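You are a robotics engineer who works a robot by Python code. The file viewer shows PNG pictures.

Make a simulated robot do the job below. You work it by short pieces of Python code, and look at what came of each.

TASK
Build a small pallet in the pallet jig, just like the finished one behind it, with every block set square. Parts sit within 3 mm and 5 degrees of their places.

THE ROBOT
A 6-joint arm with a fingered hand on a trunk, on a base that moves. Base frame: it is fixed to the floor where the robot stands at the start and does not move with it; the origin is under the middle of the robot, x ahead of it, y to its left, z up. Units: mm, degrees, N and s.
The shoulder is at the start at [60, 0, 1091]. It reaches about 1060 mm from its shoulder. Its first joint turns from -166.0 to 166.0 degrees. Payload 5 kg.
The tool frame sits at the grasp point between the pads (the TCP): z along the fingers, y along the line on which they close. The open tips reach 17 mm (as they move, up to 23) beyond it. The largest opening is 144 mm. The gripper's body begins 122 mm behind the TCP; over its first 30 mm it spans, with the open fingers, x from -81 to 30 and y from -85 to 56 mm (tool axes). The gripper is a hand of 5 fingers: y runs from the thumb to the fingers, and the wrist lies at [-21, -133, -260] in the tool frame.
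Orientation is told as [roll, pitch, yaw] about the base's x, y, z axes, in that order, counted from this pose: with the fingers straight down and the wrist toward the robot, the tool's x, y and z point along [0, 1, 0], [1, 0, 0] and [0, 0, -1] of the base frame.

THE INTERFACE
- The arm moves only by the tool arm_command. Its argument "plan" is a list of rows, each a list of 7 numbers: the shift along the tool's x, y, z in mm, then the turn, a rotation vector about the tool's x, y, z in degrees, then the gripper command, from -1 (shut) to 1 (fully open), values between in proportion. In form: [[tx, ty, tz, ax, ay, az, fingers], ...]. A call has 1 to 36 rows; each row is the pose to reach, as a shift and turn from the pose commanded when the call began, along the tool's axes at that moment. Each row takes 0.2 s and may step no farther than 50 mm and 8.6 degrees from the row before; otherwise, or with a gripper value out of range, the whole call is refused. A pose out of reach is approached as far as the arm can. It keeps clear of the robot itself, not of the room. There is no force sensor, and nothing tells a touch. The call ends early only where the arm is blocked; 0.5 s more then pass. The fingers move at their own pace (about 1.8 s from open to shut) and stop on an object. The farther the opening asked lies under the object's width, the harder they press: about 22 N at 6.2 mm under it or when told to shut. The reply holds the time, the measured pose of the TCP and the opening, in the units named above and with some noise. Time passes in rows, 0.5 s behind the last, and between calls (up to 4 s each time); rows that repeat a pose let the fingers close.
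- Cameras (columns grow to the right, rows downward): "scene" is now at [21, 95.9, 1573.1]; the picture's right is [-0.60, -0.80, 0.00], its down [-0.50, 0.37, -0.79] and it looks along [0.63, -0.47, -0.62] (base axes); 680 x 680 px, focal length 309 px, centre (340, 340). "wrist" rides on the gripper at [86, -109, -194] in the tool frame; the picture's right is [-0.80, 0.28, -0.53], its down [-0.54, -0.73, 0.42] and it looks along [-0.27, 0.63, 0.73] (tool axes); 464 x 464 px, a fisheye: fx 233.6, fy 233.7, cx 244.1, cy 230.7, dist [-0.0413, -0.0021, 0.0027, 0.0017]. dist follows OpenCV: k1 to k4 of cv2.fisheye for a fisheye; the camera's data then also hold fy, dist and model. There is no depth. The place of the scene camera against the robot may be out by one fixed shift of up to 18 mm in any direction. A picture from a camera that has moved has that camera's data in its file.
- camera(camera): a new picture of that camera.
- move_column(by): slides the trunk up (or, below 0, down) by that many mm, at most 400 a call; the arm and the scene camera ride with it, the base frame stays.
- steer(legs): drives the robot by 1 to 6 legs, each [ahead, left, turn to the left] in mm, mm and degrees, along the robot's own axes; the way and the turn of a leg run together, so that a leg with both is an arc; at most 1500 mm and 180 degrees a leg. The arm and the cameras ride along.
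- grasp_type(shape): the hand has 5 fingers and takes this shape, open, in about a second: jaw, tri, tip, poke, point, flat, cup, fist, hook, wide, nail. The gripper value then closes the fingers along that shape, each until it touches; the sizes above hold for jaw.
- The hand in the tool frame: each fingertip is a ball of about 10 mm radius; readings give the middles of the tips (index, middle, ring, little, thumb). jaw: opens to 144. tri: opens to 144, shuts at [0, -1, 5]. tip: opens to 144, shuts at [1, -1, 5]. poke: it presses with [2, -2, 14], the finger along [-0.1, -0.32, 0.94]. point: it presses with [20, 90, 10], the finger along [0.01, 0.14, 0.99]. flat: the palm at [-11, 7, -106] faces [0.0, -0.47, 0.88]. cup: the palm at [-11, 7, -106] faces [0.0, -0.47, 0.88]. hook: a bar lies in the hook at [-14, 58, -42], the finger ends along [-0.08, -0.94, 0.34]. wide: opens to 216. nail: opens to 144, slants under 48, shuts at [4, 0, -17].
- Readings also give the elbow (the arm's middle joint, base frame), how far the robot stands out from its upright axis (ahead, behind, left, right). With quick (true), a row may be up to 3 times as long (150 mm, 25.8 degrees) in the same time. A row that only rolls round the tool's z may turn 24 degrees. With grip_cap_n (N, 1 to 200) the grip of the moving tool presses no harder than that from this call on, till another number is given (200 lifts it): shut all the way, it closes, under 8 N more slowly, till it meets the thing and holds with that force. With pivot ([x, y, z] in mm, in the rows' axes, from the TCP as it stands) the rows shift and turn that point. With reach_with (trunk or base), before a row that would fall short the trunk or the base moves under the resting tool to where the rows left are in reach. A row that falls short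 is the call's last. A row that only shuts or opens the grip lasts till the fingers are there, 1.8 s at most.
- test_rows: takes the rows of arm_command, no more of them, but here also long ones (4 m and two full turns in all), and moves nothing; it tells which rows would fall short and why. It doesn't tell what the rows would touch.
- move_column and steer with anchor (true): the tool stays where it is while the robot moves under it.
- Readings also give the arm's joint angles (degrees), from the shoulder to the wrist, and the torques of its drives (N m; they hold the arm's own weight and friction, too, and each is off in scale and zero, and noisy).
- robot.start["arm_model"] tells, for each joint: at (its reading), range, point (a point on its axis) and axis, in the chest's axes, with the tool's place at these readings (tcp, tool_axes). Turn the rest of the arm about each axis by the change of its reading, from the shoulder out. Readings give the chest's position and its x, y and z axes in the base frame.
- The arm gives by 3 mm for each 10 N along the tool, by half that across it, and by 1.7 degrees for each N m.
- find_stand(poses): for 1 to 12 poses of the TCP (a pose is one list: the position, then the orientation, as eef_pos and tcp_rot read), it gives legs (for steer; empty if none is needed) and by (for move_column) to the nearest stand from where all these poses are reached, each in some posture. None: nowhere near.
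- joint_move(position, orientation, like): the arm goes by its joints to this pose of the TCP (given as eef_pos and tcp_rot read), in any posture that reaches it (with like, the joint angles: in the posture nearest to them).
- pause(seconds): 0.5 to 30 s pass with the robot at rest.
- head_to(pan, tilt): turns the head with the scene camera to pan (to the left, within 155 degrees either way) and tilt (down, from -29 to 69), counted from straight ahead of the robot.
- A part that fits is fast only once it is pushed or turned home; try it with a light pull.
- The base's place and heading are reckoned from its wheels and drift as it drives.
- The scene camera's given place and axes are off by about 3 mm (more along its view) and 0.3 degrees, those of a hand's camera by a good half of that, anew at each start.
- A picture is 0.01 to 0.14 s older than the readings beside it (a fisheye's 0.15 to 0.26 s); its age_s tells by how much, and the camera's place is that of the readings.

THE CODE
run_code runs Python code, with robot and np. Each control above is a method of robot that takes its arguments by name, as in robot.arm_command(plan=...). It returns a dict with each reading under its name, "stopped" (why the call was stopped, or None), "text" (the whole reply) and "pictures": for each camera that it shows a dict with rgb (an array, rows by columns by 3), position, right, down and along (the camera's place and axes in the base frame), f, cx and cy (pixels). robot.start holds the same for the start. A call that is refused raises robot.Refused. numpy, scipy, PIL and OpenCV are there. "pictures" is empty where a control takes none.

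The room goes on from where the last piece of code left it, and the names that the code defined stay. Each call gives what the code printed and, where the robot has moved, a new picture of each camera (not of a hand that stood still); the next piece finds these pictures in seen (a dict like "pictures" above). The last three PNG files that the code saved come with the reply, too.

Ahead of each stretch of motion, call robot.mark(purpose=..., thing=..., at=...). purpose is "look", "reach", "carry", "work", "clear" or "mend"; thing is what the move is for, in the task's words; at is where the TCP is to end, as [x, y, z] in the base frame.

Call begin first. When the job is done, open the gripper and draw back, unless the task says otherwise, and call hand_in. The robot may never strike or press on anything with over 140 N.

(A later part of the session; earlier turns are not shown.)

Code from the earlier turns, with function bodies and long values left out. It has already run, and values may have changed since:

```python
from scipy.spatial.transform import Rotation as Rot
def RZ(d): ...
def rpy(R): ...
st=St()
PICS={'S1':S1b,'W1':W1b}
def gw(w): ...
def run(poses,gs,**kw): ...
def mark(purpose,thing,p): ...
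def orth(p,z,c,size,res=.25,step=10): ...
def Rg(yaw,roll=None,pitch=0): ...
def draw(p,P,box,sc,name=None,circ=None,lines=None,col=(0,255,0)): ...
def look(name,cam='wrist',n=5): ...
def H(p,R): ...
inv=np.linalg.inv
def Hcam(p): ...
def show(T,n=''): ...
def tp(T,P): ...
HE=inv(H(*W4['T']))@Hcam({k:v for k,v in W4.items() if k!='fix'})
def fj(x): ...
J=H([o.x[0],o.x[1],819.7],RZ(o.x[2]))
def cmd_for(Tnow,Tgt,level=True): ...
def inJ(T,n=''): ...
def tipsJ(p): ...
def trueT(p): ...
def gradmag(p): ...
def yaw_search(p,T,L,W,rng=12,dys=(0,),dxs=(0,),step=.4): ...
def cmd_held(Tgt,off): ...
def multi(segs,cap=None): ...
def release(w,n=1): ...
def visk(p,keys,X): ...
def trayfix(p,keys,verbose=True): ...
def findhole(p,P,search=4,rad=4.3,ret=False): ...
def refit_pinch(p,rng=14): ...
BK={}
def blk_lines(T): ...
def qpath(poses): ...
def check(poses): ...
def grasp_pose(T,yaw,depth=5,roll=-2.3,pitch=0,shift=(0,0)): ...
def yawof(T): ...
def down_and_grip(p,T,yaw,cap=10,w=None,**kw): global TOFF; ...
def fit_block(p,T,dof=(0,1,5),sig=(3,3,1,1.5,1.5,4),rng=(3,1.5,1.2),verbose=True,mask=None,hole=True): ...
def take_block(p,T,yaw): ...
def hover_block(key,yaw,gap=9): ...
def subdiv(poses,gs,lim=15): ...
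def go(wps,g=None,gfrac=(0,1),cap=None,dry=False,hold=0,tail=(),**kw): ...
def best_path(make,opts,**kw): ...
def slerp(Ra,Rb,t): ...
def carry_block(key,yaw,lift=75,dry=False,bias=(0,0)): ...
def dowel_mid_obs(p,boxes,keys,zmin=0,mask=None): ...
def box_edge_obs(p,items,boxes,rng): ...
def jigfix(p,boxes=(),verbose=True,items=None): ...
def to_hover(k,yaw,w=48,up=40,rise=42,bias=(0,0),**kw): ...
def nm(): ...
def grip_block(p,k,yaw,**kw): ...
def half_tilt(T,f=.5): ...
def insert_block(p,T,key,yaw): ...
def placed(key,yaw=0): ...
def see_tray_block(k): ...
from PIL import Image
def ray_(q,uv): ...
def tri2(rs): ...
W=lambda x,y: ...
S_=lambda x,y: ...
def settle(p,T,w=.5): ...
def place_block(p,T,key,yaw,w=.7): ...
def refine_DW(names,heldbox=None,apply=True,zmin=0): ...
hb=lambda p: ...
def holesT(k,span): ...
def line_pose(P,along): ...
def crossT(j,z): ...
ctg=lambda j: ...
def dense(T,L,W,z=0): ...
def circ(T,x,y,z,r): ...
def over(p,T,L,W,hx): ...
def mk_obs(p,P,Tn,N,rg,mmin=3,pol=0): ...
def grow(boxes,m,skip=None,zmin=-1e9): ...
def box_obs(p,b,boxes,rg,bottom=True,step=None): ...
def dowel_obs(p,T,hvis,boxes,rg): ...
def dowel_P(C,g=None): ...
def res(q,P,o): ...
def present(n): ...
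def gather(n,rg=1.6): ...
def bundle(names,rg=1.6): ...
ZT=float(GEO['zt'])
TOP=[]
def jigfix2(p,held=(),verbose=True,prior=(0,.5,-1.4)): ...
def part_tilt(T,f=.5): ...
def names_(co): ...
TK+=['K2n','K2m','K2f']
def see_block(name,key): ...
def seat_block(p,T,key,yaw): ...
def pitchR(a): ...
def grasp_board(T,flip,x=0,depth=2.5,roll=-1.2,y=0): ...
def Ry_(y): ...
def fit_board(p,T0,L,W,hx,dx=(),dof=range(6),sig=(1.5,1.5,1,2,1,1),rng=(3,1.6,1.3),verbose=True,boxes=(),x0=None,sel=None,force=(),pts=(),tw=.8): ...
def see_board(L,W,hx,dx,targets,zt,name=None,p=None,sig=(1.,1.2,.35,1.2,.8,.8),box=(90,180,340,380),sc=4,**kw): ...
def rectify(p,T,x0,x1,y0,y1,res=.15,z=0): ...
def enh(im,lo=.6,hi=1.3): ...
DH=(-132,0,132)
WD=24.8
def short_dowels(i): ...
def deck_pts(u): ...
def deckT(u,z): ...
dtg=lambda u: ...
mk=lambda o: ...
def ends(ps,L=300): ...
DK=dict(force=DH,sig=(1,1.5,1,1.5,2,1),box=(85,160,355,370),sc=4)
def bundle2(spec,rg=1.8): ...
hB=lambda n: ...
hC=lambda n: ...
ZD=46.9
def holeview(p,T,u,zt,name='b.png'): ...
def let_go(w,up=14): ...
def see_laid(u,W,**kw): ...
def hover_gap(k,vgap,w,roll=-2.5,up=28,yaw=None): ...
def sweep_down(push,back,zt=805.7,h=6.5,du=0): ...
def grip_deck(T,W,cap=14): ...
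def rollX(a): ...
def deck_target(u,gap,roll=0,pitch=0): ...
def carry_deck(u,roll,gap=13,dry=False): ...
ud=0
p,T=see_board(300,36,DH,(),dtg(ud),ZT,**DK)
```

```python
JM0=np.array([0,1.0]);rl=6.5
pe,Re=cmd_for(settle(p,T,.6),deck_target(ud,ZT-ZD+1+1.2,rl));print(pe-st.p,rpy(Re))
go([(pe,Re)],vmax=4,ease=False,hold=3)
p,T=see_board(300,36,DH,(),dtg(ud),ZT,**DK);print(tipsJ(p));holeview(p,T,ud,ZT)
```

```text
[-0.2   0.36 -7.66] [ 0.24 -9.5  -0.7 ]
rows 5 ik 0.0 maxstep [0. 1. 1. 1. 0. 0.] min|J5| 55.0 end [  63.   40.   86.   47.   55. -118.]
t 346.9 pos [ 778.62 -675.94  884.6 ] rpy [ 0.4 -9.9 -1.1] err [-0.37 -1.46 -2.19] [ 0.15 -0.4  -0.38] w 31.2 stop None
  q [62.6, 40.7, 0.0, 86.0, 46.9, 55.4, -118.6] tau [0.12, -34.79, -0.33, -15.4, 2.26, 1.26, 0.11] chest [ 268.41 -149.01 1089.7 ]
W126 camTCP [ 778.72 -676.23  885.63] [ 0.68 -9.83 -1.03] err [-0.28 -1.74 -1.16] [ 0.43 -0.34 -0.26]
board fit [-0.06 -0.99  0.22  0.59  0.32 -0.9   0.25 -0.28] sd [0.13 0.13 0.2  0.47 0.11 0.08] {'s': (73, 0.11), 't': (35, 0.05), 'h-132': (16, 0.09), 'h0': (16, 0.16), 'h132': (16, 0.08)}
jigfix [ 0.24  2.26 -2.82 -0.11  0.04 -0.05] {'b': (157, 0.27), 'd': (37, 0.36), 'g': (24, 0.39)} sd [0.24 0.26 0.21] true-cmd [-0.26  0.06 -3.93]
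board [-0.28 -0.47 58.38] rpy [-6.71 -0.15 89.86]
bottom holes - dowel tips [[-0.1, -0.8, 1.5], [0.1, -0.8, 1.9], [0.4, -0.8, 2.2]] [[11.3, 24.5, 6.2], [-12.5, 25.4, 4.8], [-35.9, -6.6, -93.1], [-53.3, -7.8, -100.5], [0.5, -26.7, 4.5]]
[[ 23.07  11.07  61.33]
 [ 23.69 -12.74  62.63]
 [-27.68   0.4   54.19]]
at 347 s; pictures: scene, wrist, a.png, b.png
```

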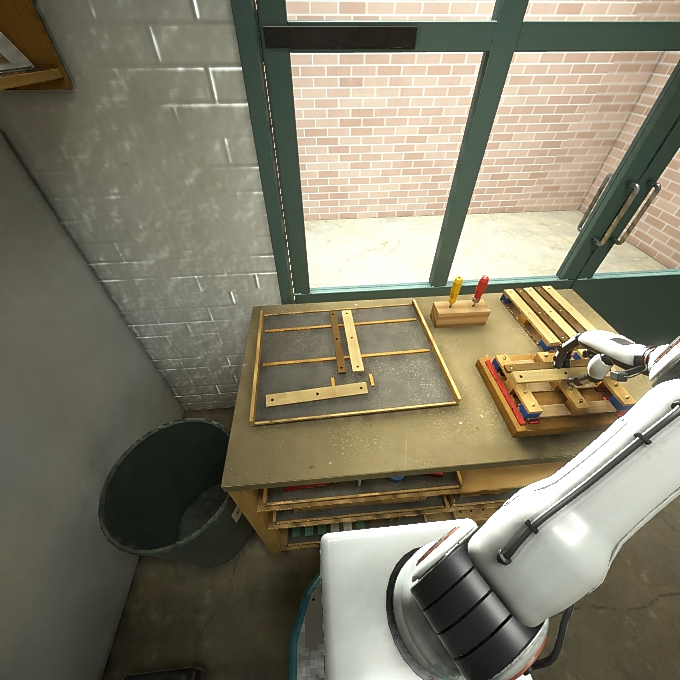

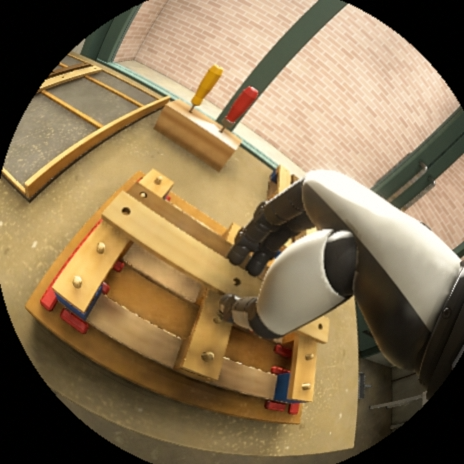

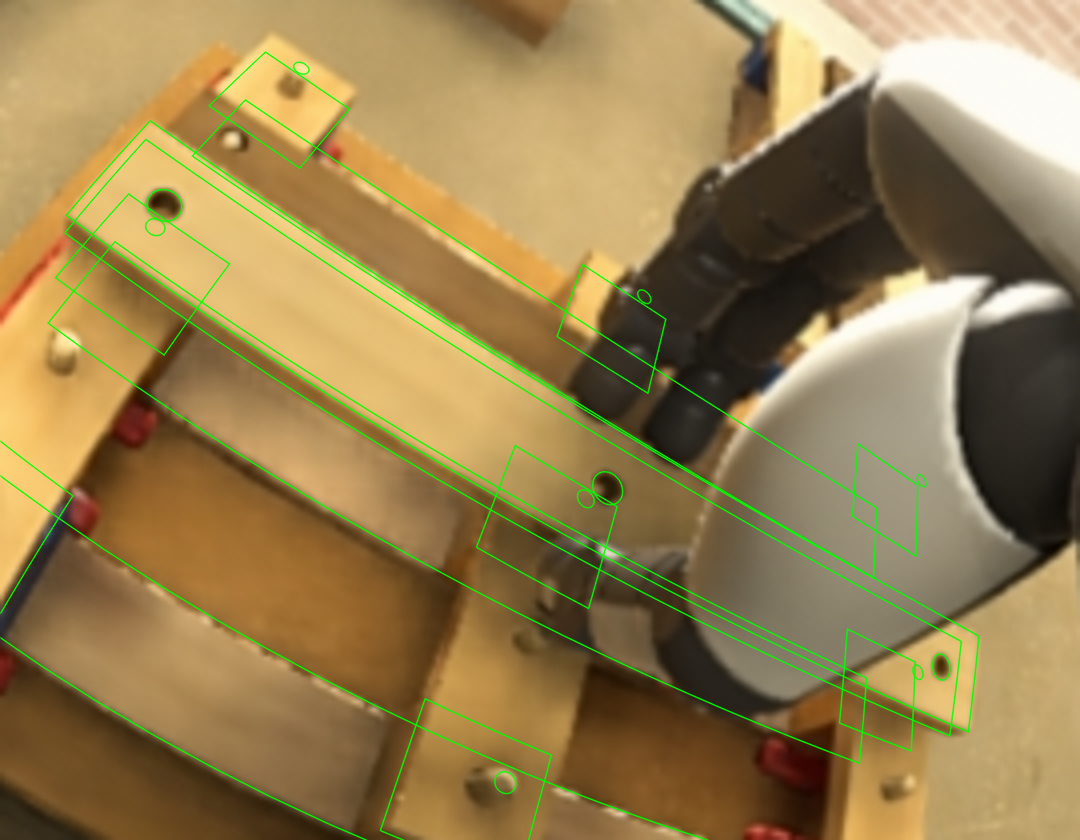

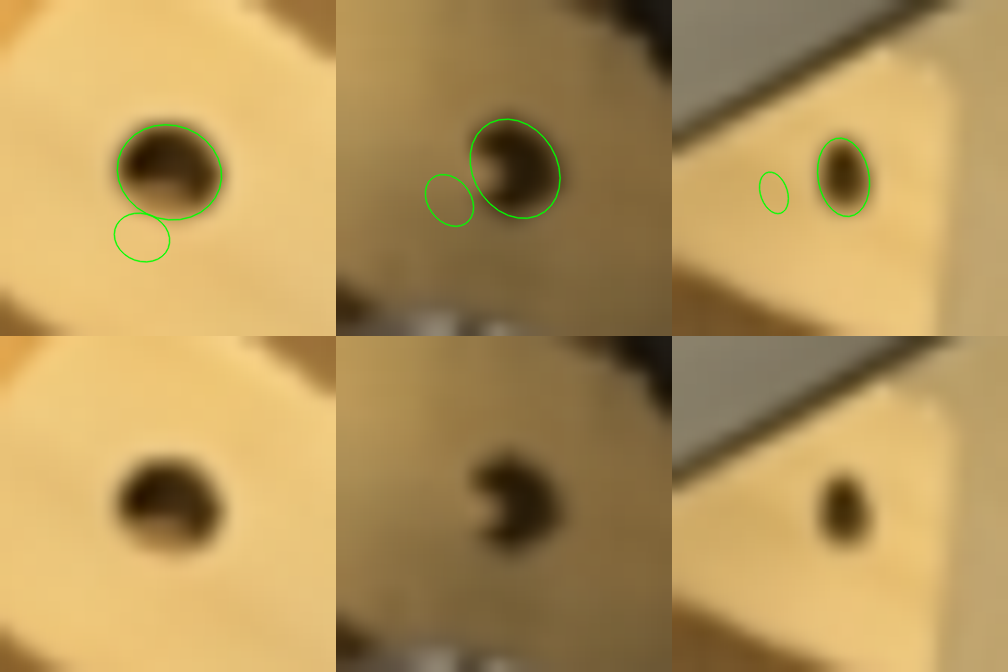

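```python
p,T=see_board(300,36,DH,(),dtg(ud),ZT,**DK)
holeview(p,T,ud,ZT)
print(st.p,rpy(st.R),trueT(p)[:3,3]-st.p)
print(tp(inv(J)@trueT(p),np.array(p['r']['fingertips'])).round(1))
```

```text
W127 camTCP [ 778.72 -676.23  885.63] [ 0.68 -9.83 -1.03] err [-0.28 -1.74 -1.16] [ 0.43 -0.34 -0.26]
board fit [-0.06 -0.99  0.21  0.57  0.32 -0.9   0.25 -0.28] sd [0.13 0.14 0.2  0.47 0.11 0.08] {'s': (75, 0.12), 't': (35, 0.05), 'h-132': (16, 0.1), 'h0': (16, 0.16), 'h132': (16, 0.09)}
jigfix [ 0.27  2.29 -2.79 -0.12  0.05 -0.05] {'b': (158, 0.28), 'd': (37, 0.37), 'g': (25, 0.4)} sd [0.24 0.27 0.22] true-cmd [-0.26  0.06 -3.91]
board [-0.28 -0.47 58.39] rpy [-6.72 -0.14 89.86]
bottom holes - dowel tips [[-0.1, -0.8, 1.6], [0.1, -0.8, 1.9], [0.3, -0.8, 2.2]] [[11.3, 24.5, 6.2], [-12.5, 25.4, 4.8], [-35.9, -6.6, -93.1], [-53.3, -7.8, -100.5], [0.5, -26.7, 4.5]]
[ 778.99 -674.49  886.79] [ 0.24 -9.5  -0.7 ] [-0.26  0.06 -3.91]
[[ 23.1  11.1  61.3]
 [ 23.7 -12.7  62.7]
 [-24.5 -37.  153.5]
 [-27.  -54.4 160.4]
 [-27.7   0.4  54.2]]
at 347 s; pictures: a.png, b.png
```

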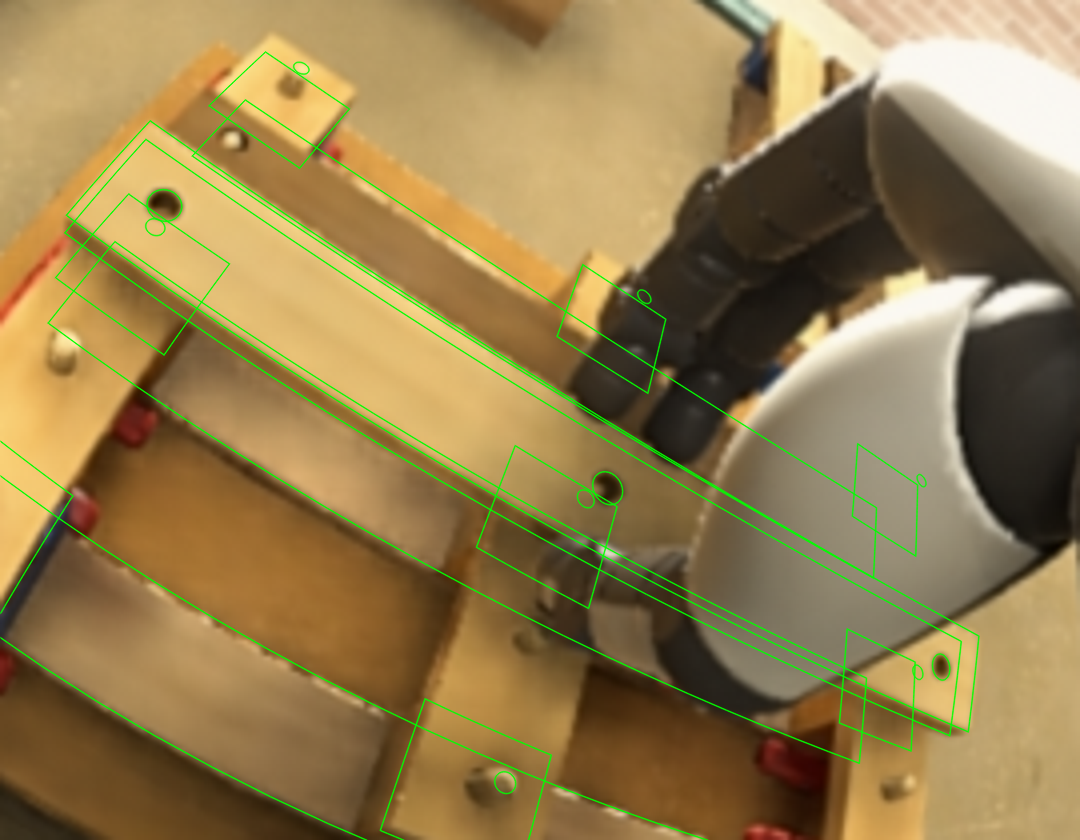

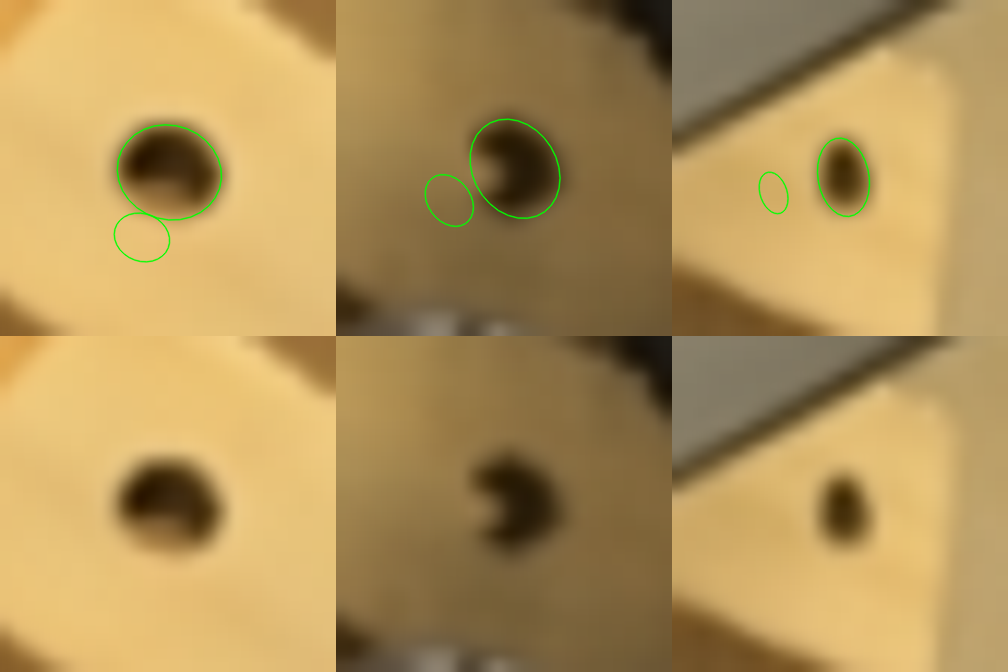

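```python
pa,Ra=st.p.copy(),st.R.copy()
seq=[(0.3,-1.2),(0.35,-3.0),(0.35,-4.8),(0.35,-6.0),(0.35,-6.0),(0.35,-6.0)]
ps=[(pa+[0,dv,dz],Ra) for dv,dz in seq];assert check(ps);r=run(ps,[st.g]*len(ps))
p,T=see_board(300,36,DH,(),dtg(ud),ZT,**DK)
holeview(p,T,ud,ZT)
print(tp(inv(J)@trueT(p),np.array(p['r']['fingertips'])).round(1)[[0,1,4]])
```

```text
rows 6 ik 0.0 maxstep [0. 0. 0. 0. 0. 0.] min|J5| 55.0 end [  63.   41.   86.   47.   55. -119.]
t 348.2 pos [ 777.2  -676.06  881.7 ] rpy [ 0.4 -9.8 -1.1] err [-1.8  -1.93  0.91] [ 0.15 -0.3  -0.38] w 26.4 stop None
  q [62.6, 40.8, 0.0, 86.3, 47.5, 55.0, -119.0] tau [-1.4, -31.85, -0.34, -13.96, 2.11, 1.15, 0.14] chest [ 268.03 -148.81 1089.7 ]
W128 camTCP [ 778.55 -674.36  882.65] [ 0.56 -9.89 -1.1 ] err [-0.45 -0.22  1.86] [ 0.31 -0.4  -0.35]
board fit [ 0.13 -1.1  -0.86  4.09  0.42 -0.73 -0.02  0.36] sd [0.2  0.2  0.3  0.49 0.16 0.11] {'s': (70, 0.31), 't': (35, 0.14), 'h-132': (10, 0.37), 'h0': (11, 0.31), 'h132': (8, 0.25)}
jigfix [ 0.24  1.44 -3.44 -0.08  0.1  -0.02] {'b': (153, 0.37), 'd': (38, 0.34), 'g': (25, 0.44)} sd [0.23 0.27 0.22] true-cmd [-0.56  0.91 -1.69]
board [-0.36  0.92 53.55] rpy [-3.21  0.08 89.97]
bottom holes - dowel tips [[-0.4, 0.6, -2.8], [-0.5, 0.6, -3.0], [-0.5, 0.6, -3.2]] [[12.7, 21.2, 4.9], [-11.7, 22.8, 4.9], [-35.9, -6.6, -93.1], [-52.4, -8.0, -99.1], [0.7, -21.5, 2.9]]
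[[ 19.3  13.6  58.3]
 [ 20.8 -10.8  58.4]
 [-23.1   1.8  52.9]]
at 348 s; pictures: scene, wrist, a.png, b.png
```

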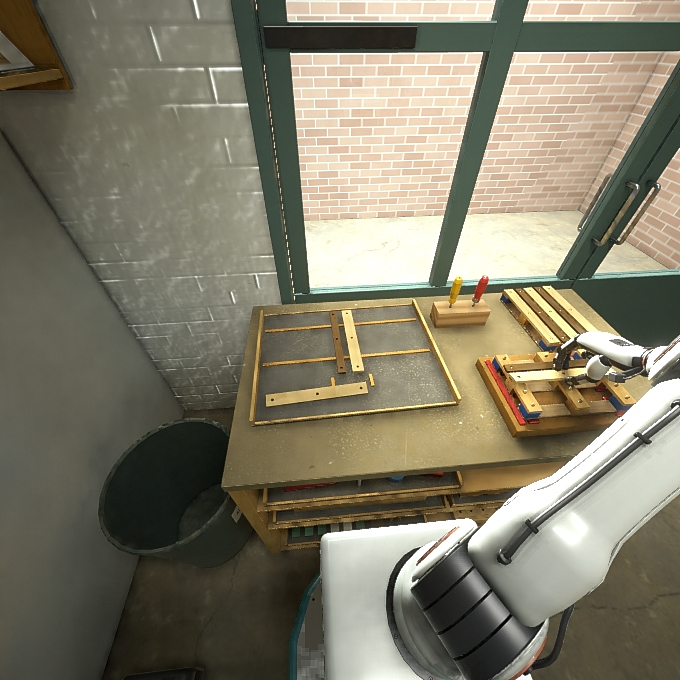

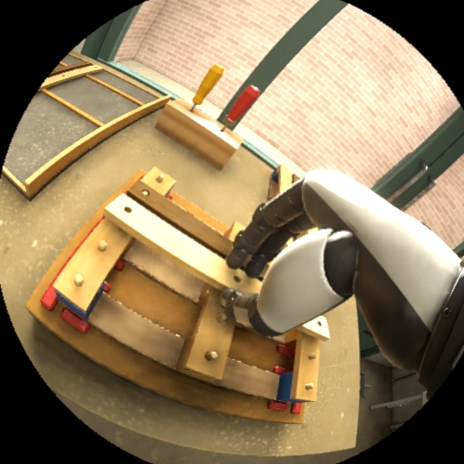

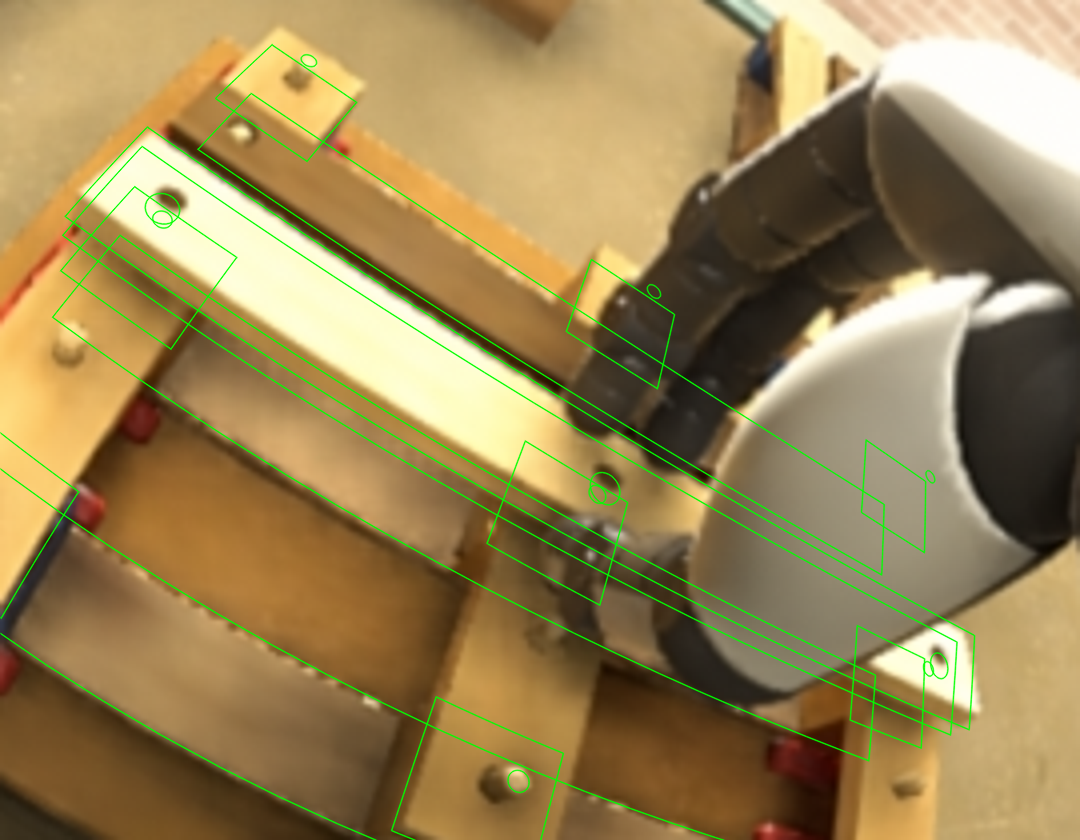

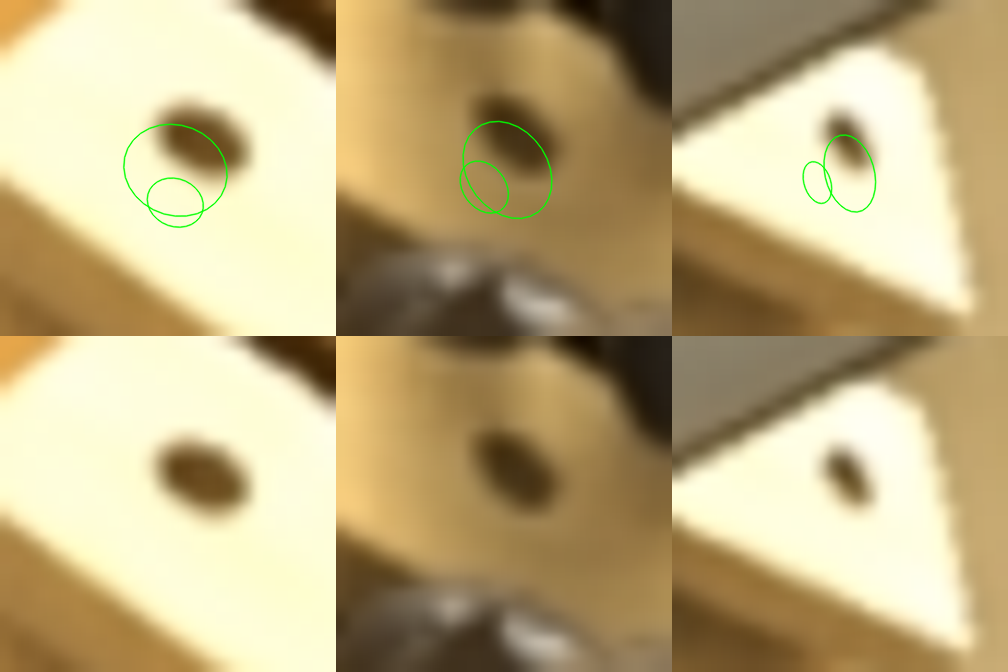

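```python
print(DK)
draw(p,[],(85,160,355,370),4,'a.png')
draw(PICS['W127'],[],(85,160,355,370),4,'b.png')
```

```text
{'force': (-132, 0, 132), 'sig': (1, 1.5, 1, 1.5, 2, 1), 'box': (85, 160, 355, 370), 'sc': 4}
at 348 s; pictures: a.png, b.png
```

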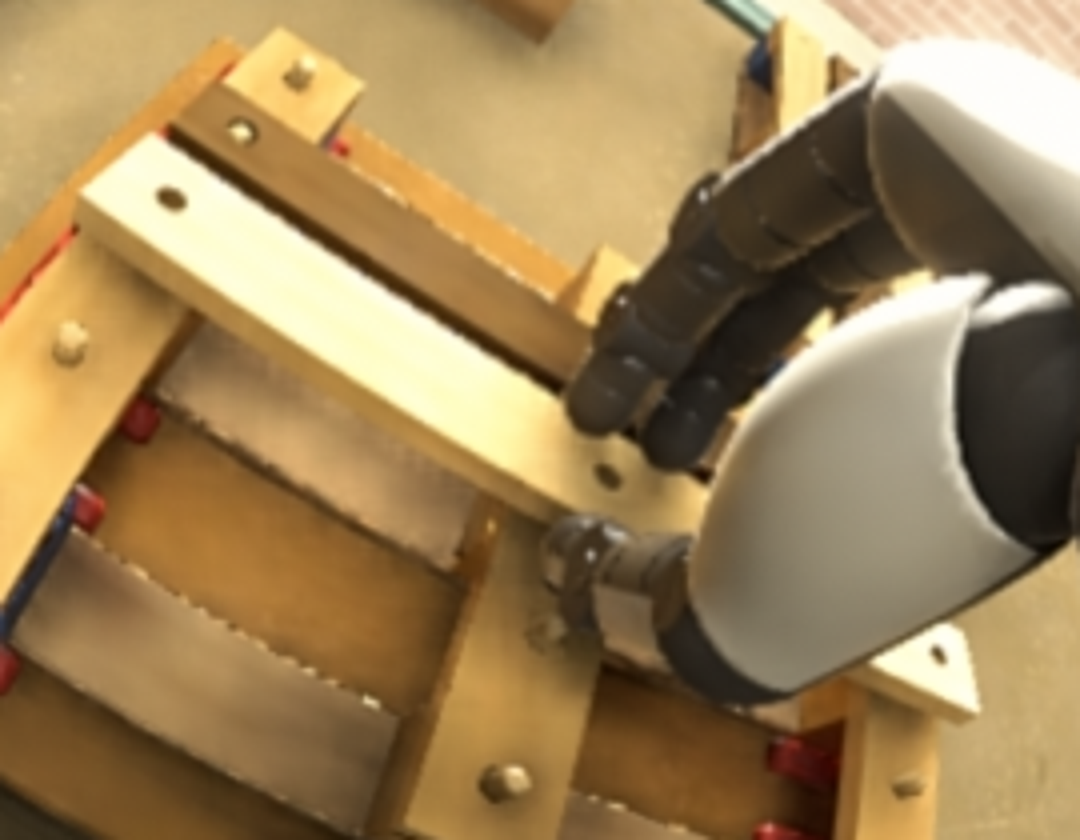

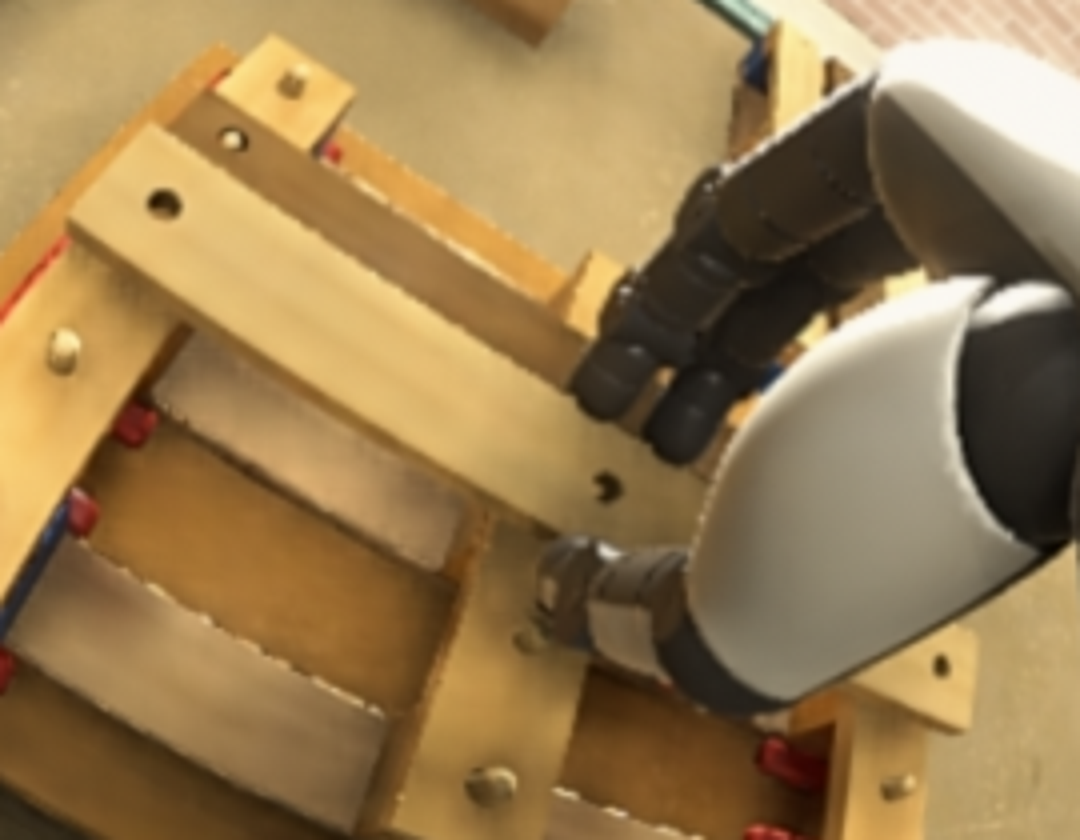

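```python
for r0 in (12,20,28):
    T0=deckT(0,ZD+8)@H([0,0,-4],rollX(r0))@H([0,0,4],np.eye(3))
    T1=fit_board(p,T0,300,36,DH,sig=(3,4,4,10,2,1),force=DH,rng=(4,3,1.6,1.3))
    inJ(T1,'try');print(np.array([tp(inv(J)@T1,[x,0,-8])-[*t,ZT] for x,t in dtg(0)]).round(1).tolist())
    print(tp(inv(J)@T1,[[0,y,z] for y in(18,-18) for z in(0,-8)]).round(1).tolist())
    if r0==20: Tk=T1
draw(p,[],(85,160,355,370),4,'a.png',lines=[dense(Tk,300,36),dense(Tk@H([0,0,-8],np.eye(3)),300,36)]+[circ(Tk,x,0,0,4.5) for x in DH])
```

```text
board fit [ 0.52 -2.64 -1.15 -0.33  0.12 -0.15  0.36 -0.31] sd [0.13 0.21 0.16 0.35 0.09 0.11] {'s': (76, 0.07), 't': (35, 0.16), 'h-132': (16, 0.1), 'h0': (16, 0.1), 'h132': (16, 0.11)}
try [ 3.73  0.85 53.14] rpy [11.67  0.15 89.84]
[[1.3, 0.5, -2.9], [1.6, 0.5, -3.2], [1.8, 0.5, -3.6]]
[[-13.9, 0.9, 56.8], [-15.5, 0.9, 48.9], [21.4, 0.8, 49.5], [19.7, 0.8, 41.7]]
board fit [ 0.52 -2.23 -0.82 -8.31  0.11 -0.16  0.36 -0.31] sd [0.13 0.22 0.14 0.35 0.08 0.12] {'s': (76, 0.07), 't': (35, 0.16), 'h-132': (16, 0.1), 'h0': (16, 0.1), 'h132': (16, 0.11)}
try [ 3.73  0.84 53.13] rpy [11.69  0.15 89.84]
[[1.3, 0.5, -2.9], [1.6, 0.5, -3.2], [1.8, 0.5, -3.6]]
[[-13.9, 0.9, 56.8], [-15.5, 0.9, 48.9], [21.4, 0.8, 49.5], [19.7, 0.8, 41.6]]
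board fit [  0.51  -1.76  -0.54 -16.29   0.09  -0.16   0.36  -0.31] sd [0.13 0.24 0.11 0.35 0.08 0.12] {'s': (76, 0.07), 't': (35, 0.16), 'h-132': (16, 0.1), 'h0': (16, 0.1), 'h132': (16, 0.11)}
try [ 3.73  0.84 53.13] rpy [11.71  0.14 89.84]
[[1.3, 0.5, -2.9], [1.6, 0.5, -3.2], [1.8, 0.5, -3.6]]
[[-13.9, 0.9, 56.8], [-15.5, 0.9, 48.9], [21.4, 0.8, 49.5], [19.7, 0.8, 41.6]]
at 348 s; pictures: a.png
```

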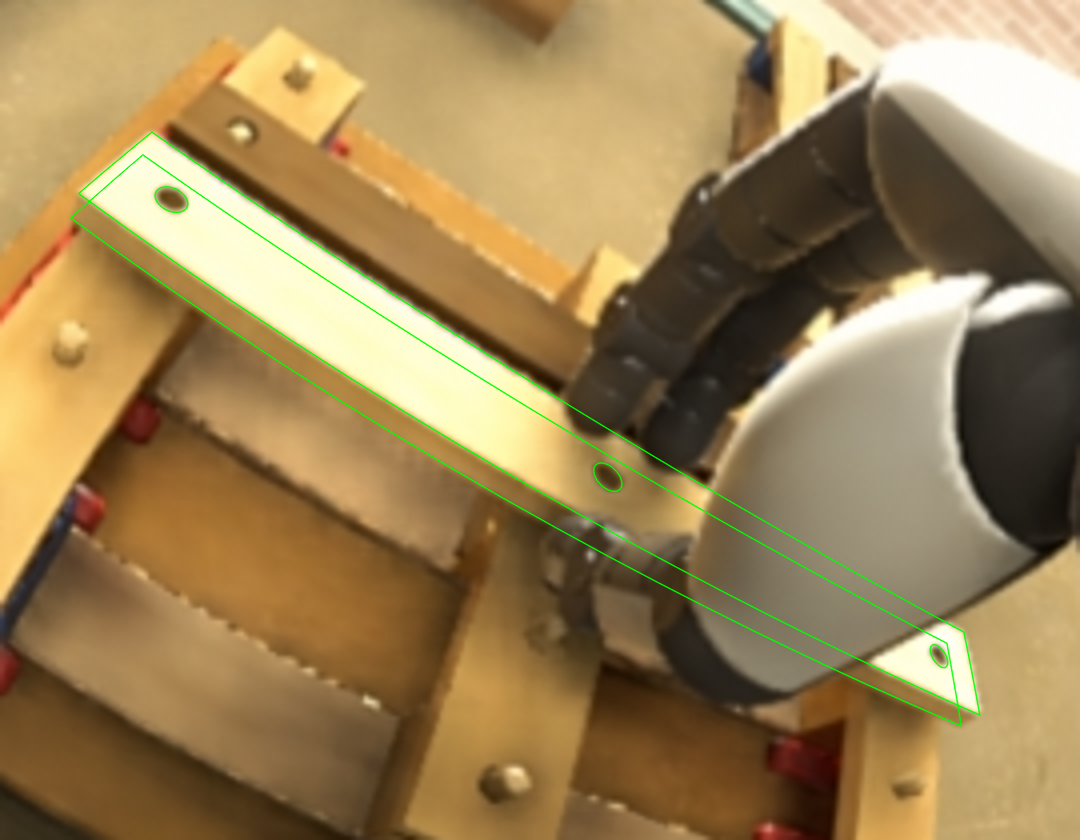

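```python
pa,Ra=st.p.copy(),st.R.copy();mark('clear',st.thing,pa+[0,0,16])
run([(pa+[0,0,.8],Ra),(pa+[0,0,3],Ra),(pa+[0,0,10],Ra),(pa+[0,0,16],Ra),(pa+[0,0,16],Ra)],[gw(40)]*5)
p,T=see_laid(0,36)
```

```text
t 350.4 pos [ 780.08 -677.28  894.6 ] rpy [ 0.6 -9.7 -0.9] err [ 1.08 -3.14 -2.19] [ 0.35 -0.21 -0.14] w 41.0 stop None
  q [62.5, 39.8, 0.0, 85.9, 46.1, 55.8, -117.5] tau [-0.22, -33.9, -0.46, -15.76, 2.16, 1.24, 0.14] chest [ 268.41 -149.01 1089.6 ]
W129 camTCP [ 780.73 -674.52  896.47] [ 0.51 -9.87 -1.01] err [ 1.74 -0.38 -0.32] [ 0.26 -0.37 -0.27]
jigfix [ 0.45  1.13 -3.2  -0.04  0.05 -0.09] {'b': (177, 0.37), 'd': (57, 0.4), 'g': (32, 0.13)} sd [0.23 0.28 0.2 ] true-cmd [ 1.9   0.43 -3.57]
board fit [-0.28 -0.17  0.83 -0.31 -0.31  0.24  0.35  0.  ] sd [0.39 0.37 0.54 0.5  0.3  0.2 ] {'s': (88, 0.08), 't': (35, 0.11)}
laid [ 0.72  0.05 47.73] rpy [-0.31 -0.31 90.2 ]
heights over the seat [0.1 0.8 1.5]
at 350 s; pictures: scene, wrist, b.png, a.png
```

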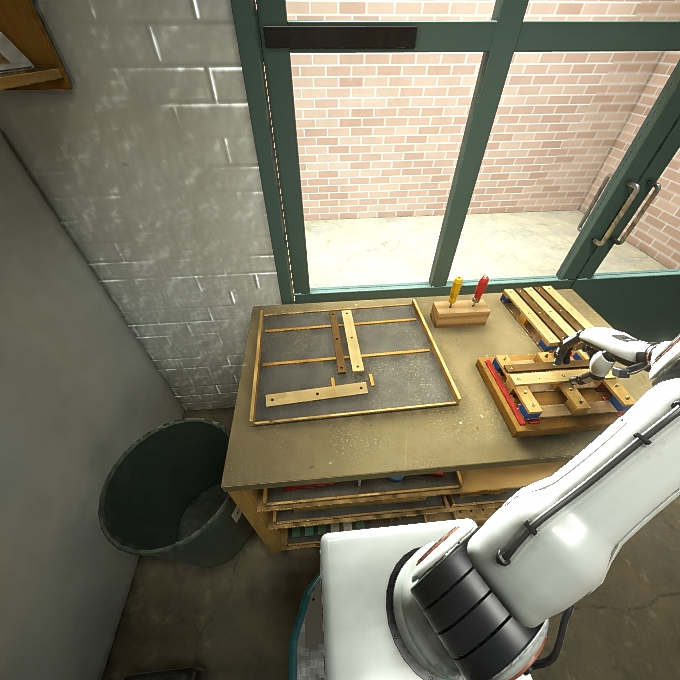

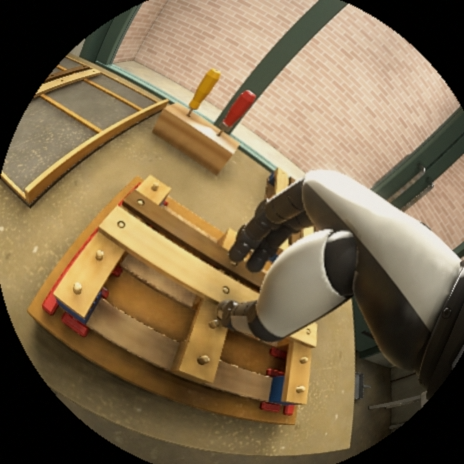

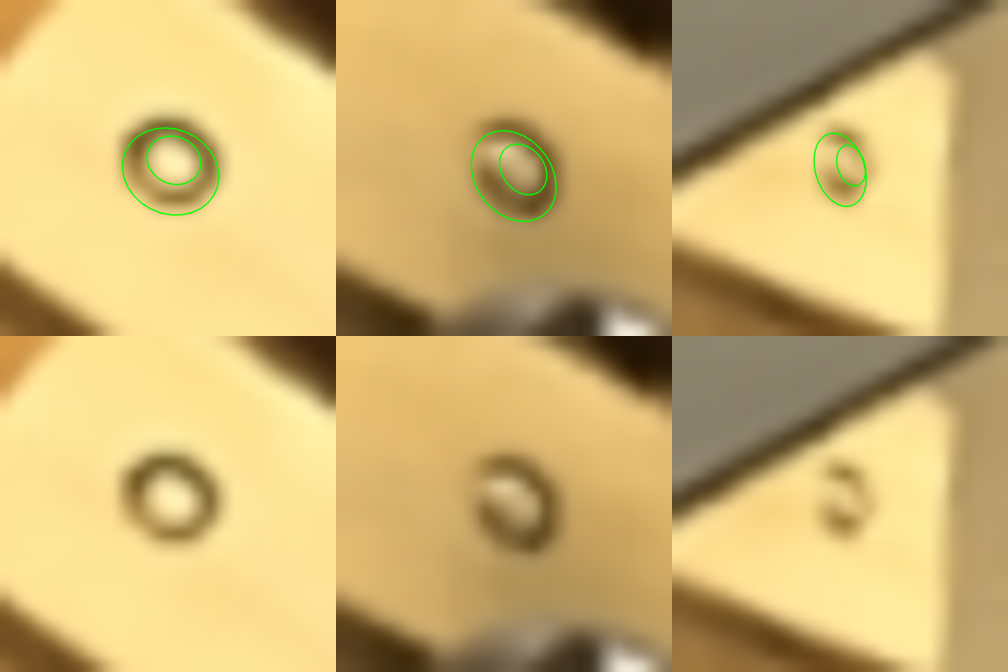

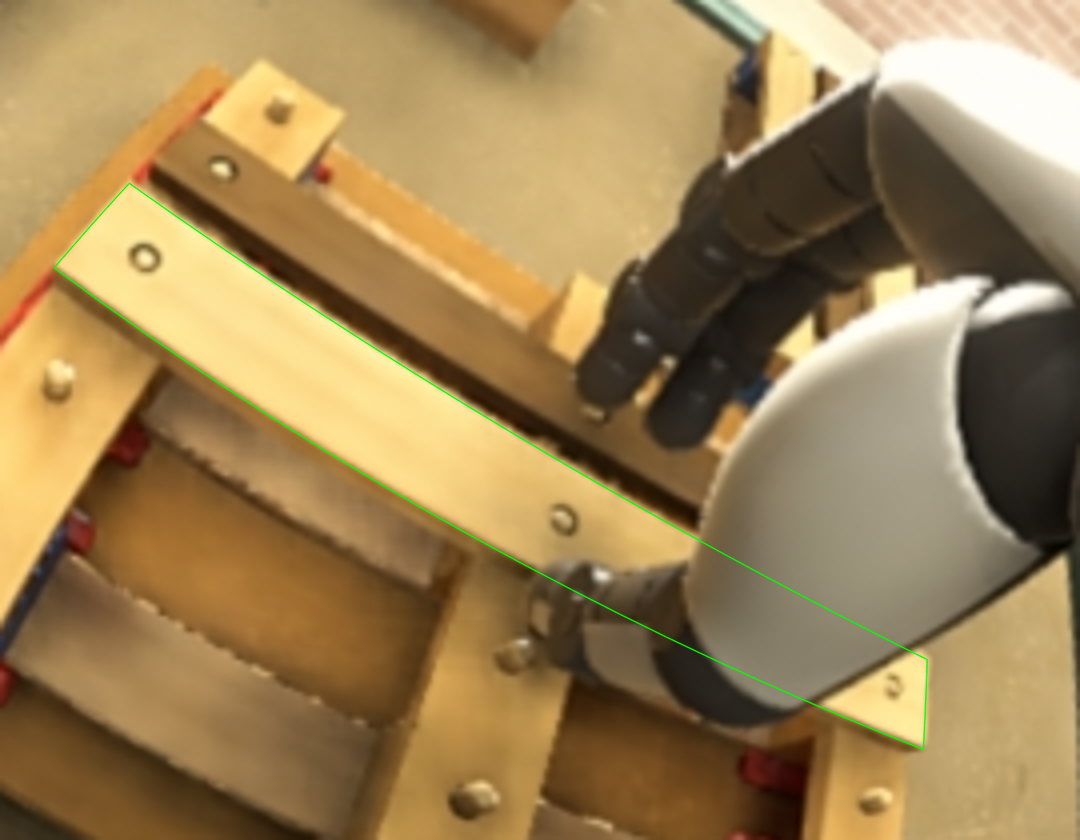

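```python
TOP.append((deckT(0,ZD),300,36,8));print(len(TOP),TK)
st.thing='dark deck board';TOFF=np.array([4.5,-1.5,1.])
p=hover_gap('K1',-77.7,35)
```

```text
5 ['D3r', 'D3m', 'D3l', 'K1n', 'D2n', 'K1m', 'D2m', 'K1f', 'D2f']
rows 21 ik 0.0 maxstep [4. 6. 9. 3. 4. 3.] min|J5| 56.0 end [   3.   71.   35.   11.   96. -132.]
t 355.4 pos [1058.54  -50.98  837.4 ] rpy [ 0.2 -2.5 90.3] err [ 2.93 -3.57 -0.06] [-0.    0.2  -0.44] w 36.3 stop None
  q [2.9, 71.8, 0.0, 33.5, 10.7, 96.9, -132.2] tau [0.15, -40.53, -0.38, -16.26, 2.63, 1.65, 0.06] chest [ 268.01 -148.4  1091.4 ]
W130 camTCP [1057.22  -50.72  837.72] [ 0.21 -2.56 90.35] err [ 1.61 -3.3   0.26] [ 0.06  0.21 -0.39]
fix [ 1.77  1.6  -1.32  0.04 -0.02  0.08] res px [0.43 0.17 0.2  0.13 0.21 0.31 0.22]
['D3r', 'D3m', 'D3l', 'K1n', 'D2n', 'D2m', 'D2f'] true-cmd [ 3.29 -1.45 -0.94]
[[1046.07  -20.59  831.05]
 [1069.97  -20.59  832.96]
 [1058.9   -77.32  830.42]] [[12.6, 28.1, 6.8], [-11.3, 28.0, 4.8], [-34.9, -9.6, -79.7], [-50.2, -11.5, -88.0], [0.2, -28.7, 4.8]]
at 355 s; pictures: scene, wrist, a.png
```

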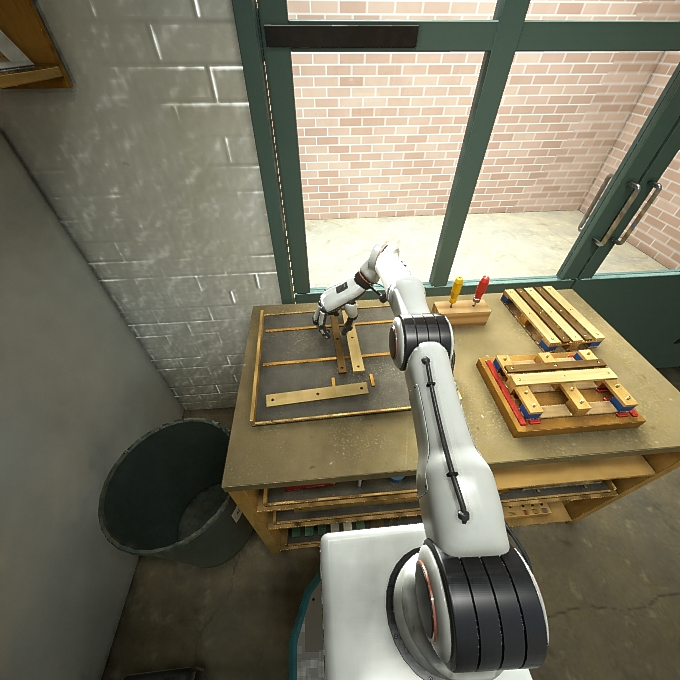

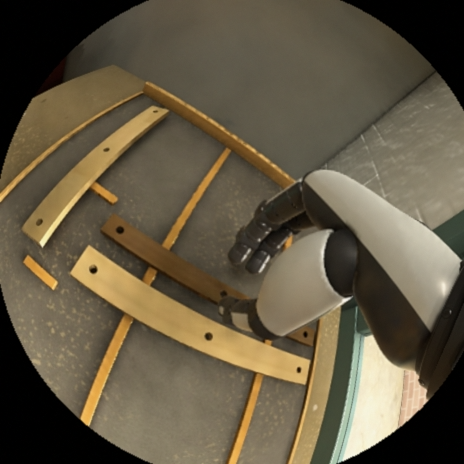

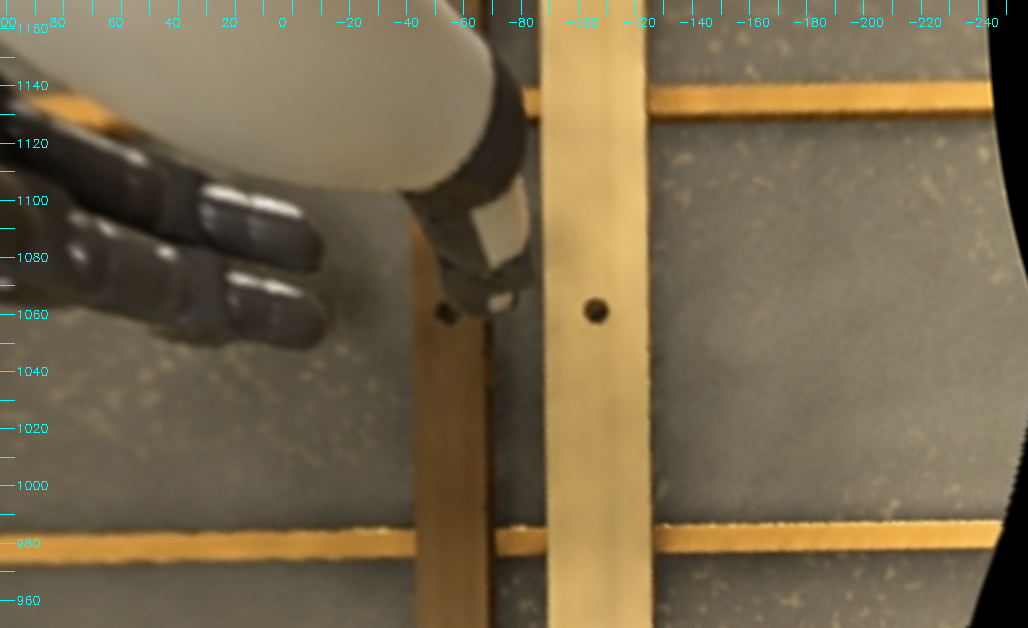

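```python
TK=[k for k in TK if not k.startswith('K1')]
pa,Ra=st.p.copy(),st.R.copy();Rb=Rg(90.75,-.9);th=np.array([0.2,-28.7,4.8])
dz=806.9-st.tips[2,2]-.6
pb=pa+Ra@th+[1.5,1.0,dz]-Rb@th
ps=[(pa+(pb-pa)*np.array([min(1,f*1.6)]*2+[f]),slerp(Ra,Rb,min(1,f*1.6))) for f in(.25,.6,.85,1,1,1)]
assert check(ps);r=run(ps,[st.g]*len(ps))
p=look(nm());trayfix(p,TK);st.tips=tp(trueT(p),np.array(r['fingertips'])[[0,1,4]]);print(st.tips)
T=BK['K1']@H([0,0,0],RZ(180));T=yaw_search(p,T,300,WD,rng=3,dys=np.arange(-3,3.1,1));T=fit_board(p,T,300,WD,DH,dof=(0,1,5),sig=(3,3,1,1,1,2),force=(0,132));show(T,'K1')
draw(p,[],(85,160,355,370),4,'b.png',lines=[dense(T,300,WD)]+[circ(T,x,0,0,4.5) for x in DH])
```

```text
rows 6 ik 0.0 maxstep [0. 1. 1. 0. 2. 1.] min|J5| 94.0 end [   2.   73.   34.   11.   94. -132.]
t 356.7 pos [1060.4   -48.53  813.2 ] rpy [ 0.2 -1.2 90.4] err [ 3.3  -2.28  0.66] [ 0.3   0.2  -0.35] w 36.2 stop None
  q [2.3, 74.2, 0.0, 32.2, 10.3, 95.0, -131.4] tau [-0.28, -41.48, -0.49, -15.39, 2.51, 1.29, 0.02] chest [ 268.01 -148.4  1091.4 ]
W131 camTCP [1058.86  -47.95  811.96] [ 0.29 -1.29 90.47] err [ 1.75 -1.69 -0.58] [ 0.39  0.29 -0.27]
fix [ 1.9  -1.   -0.42  0.01 -0.05 -0.03] res px [0.2  0.2  0.09 0.33 0.07]
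['D3r', 'D3m', 'D3l', 'D2n', 'D2f'] true-cmd [ 3.86 -2.69 -0.88]
[[1048.12  -20.8   805.56]
 [1072.03  -20.76  807.46]
 [1060.97  -77.53  806.21]]
search [ 3.76  0.2   0.   -1.  ]
board fit [-0.27  0.26 -0.06  0.13 -0.25] sd [0.09 0.07 0.04] {'s': (83, 0.14), 't': (32, 0.07), 'h0': (16, 0.12), 'h132': (16, 0.08)}
K1 [1060.75  -53.76  805.03] rpy [   0.      0.   -179.11]
at 357 s; pictures: scene, wrist, b.png
```

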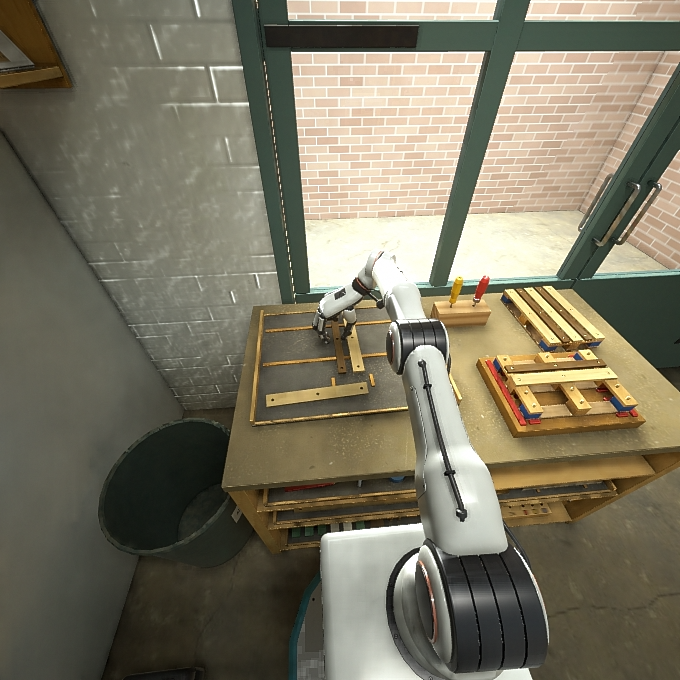

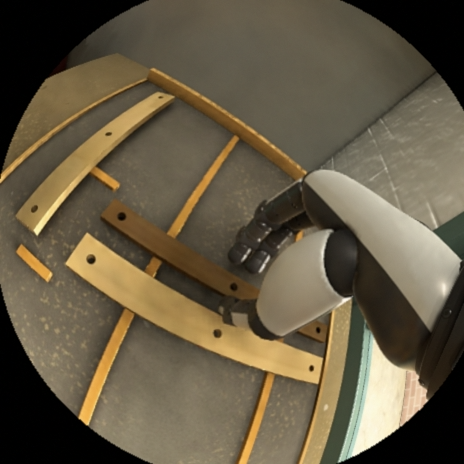

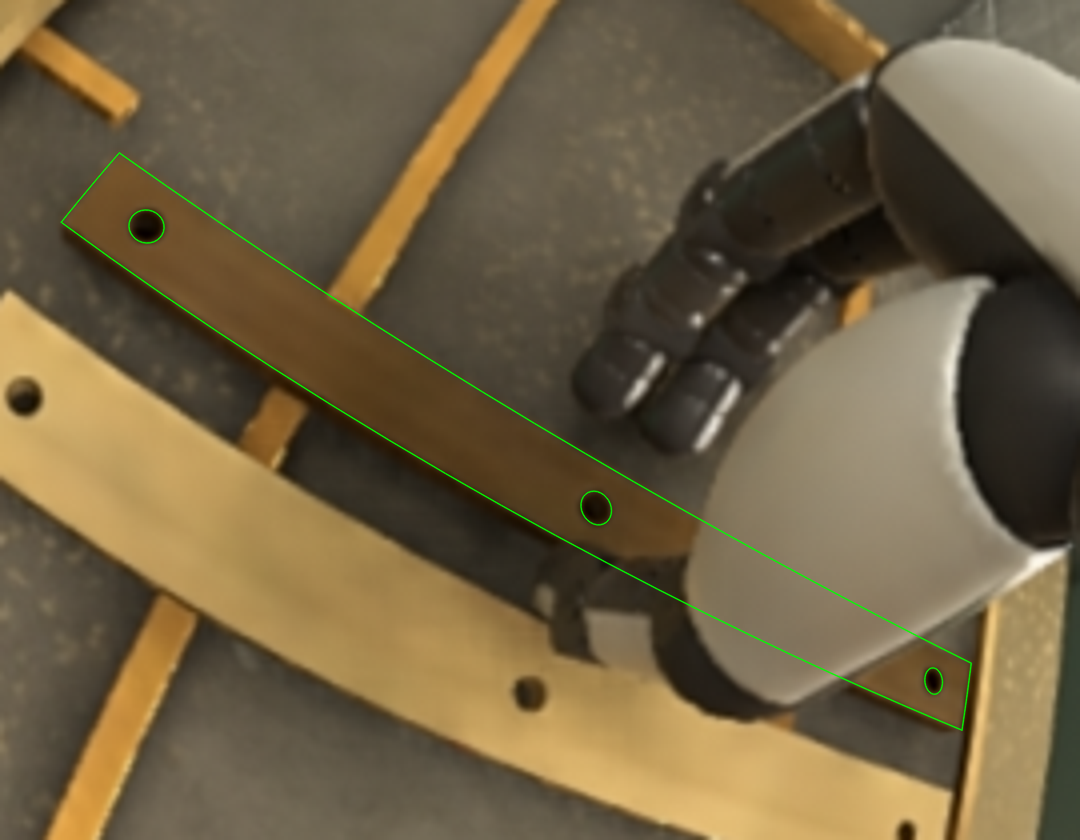

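```python
q,T=grip_deck(H([0,4,0],np.eye(3))@T,WD);show(T,'K1');print(q['r']['fingertips'])
```

```text
t 358.0 pos [1060.12  -48.62  814.2 ] rpy [ 0.1 -1.2 90.4] err [ 3.01 -2.37  1.66] [ 0.3   0.1  -0.35] w 18.0 stop None
  q [2.3, 74.1, 0.0, 32.2, 10.3, 95.0, -131.4] tau [-0.51, -39.38, -0.14, -14.13, 2.15, 1.32, 0.07] chest [ 267.82 -148.45 1091.4 ]
[[12.5, 16.9, 6.0], [-12.0, 18.7, 5.5], [-34.7, -9.7, -82.5], [-50.9, -11.2, -90.8], [-0.7, -21.6, 4.5]]
W132 camTCP [1059.15  -46.95  814.04] [ 0.24 -1.29 90.34] err [ 2.04 -0.7   1.49] [ 0.39  0.24 -0.41]
fix [ 1.85 -1.95 -1.67 -0.   -0.05  0.08] res px [0.4  0.18 0.13 0.49 0.2  0.12]
['D3r', 'D3m', 'D3l', 'D2n', 'D2m', 'D2f'] true-cmd [ 3.89 -2.55 -0.09]
[[1048.35  -31.87  806.87]
 [1072.84  -29.9   807.33]
 [1061.84  -70.29  807.46]]
board fit [-0.    1.14  0.45  0.19 -0.22] sd [0.09 0.06 0.04] {'s': (77, 0.09), 't': (32, 0.03), 'h-132': (16, 0.12), 'h0': (16, 0.2), 'h132': (16, 0.15)}
in tool [ 0.22 -2.26  7.37] rpy [-178.71   -0.17   -0.92]
K1 [1060.77  -50.9   805.03] rpy [   0.      0.   -178.66]
[[12.5, 16.9, 6.0], [-12.0, 18.7, 5.5], [-34.7, -9.7, -82.5], [-50.9, -11.2, -90.8], [-0.7, -21.6, 4.5]]
at 358 s; pictures: scene, wrist, b.png
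```

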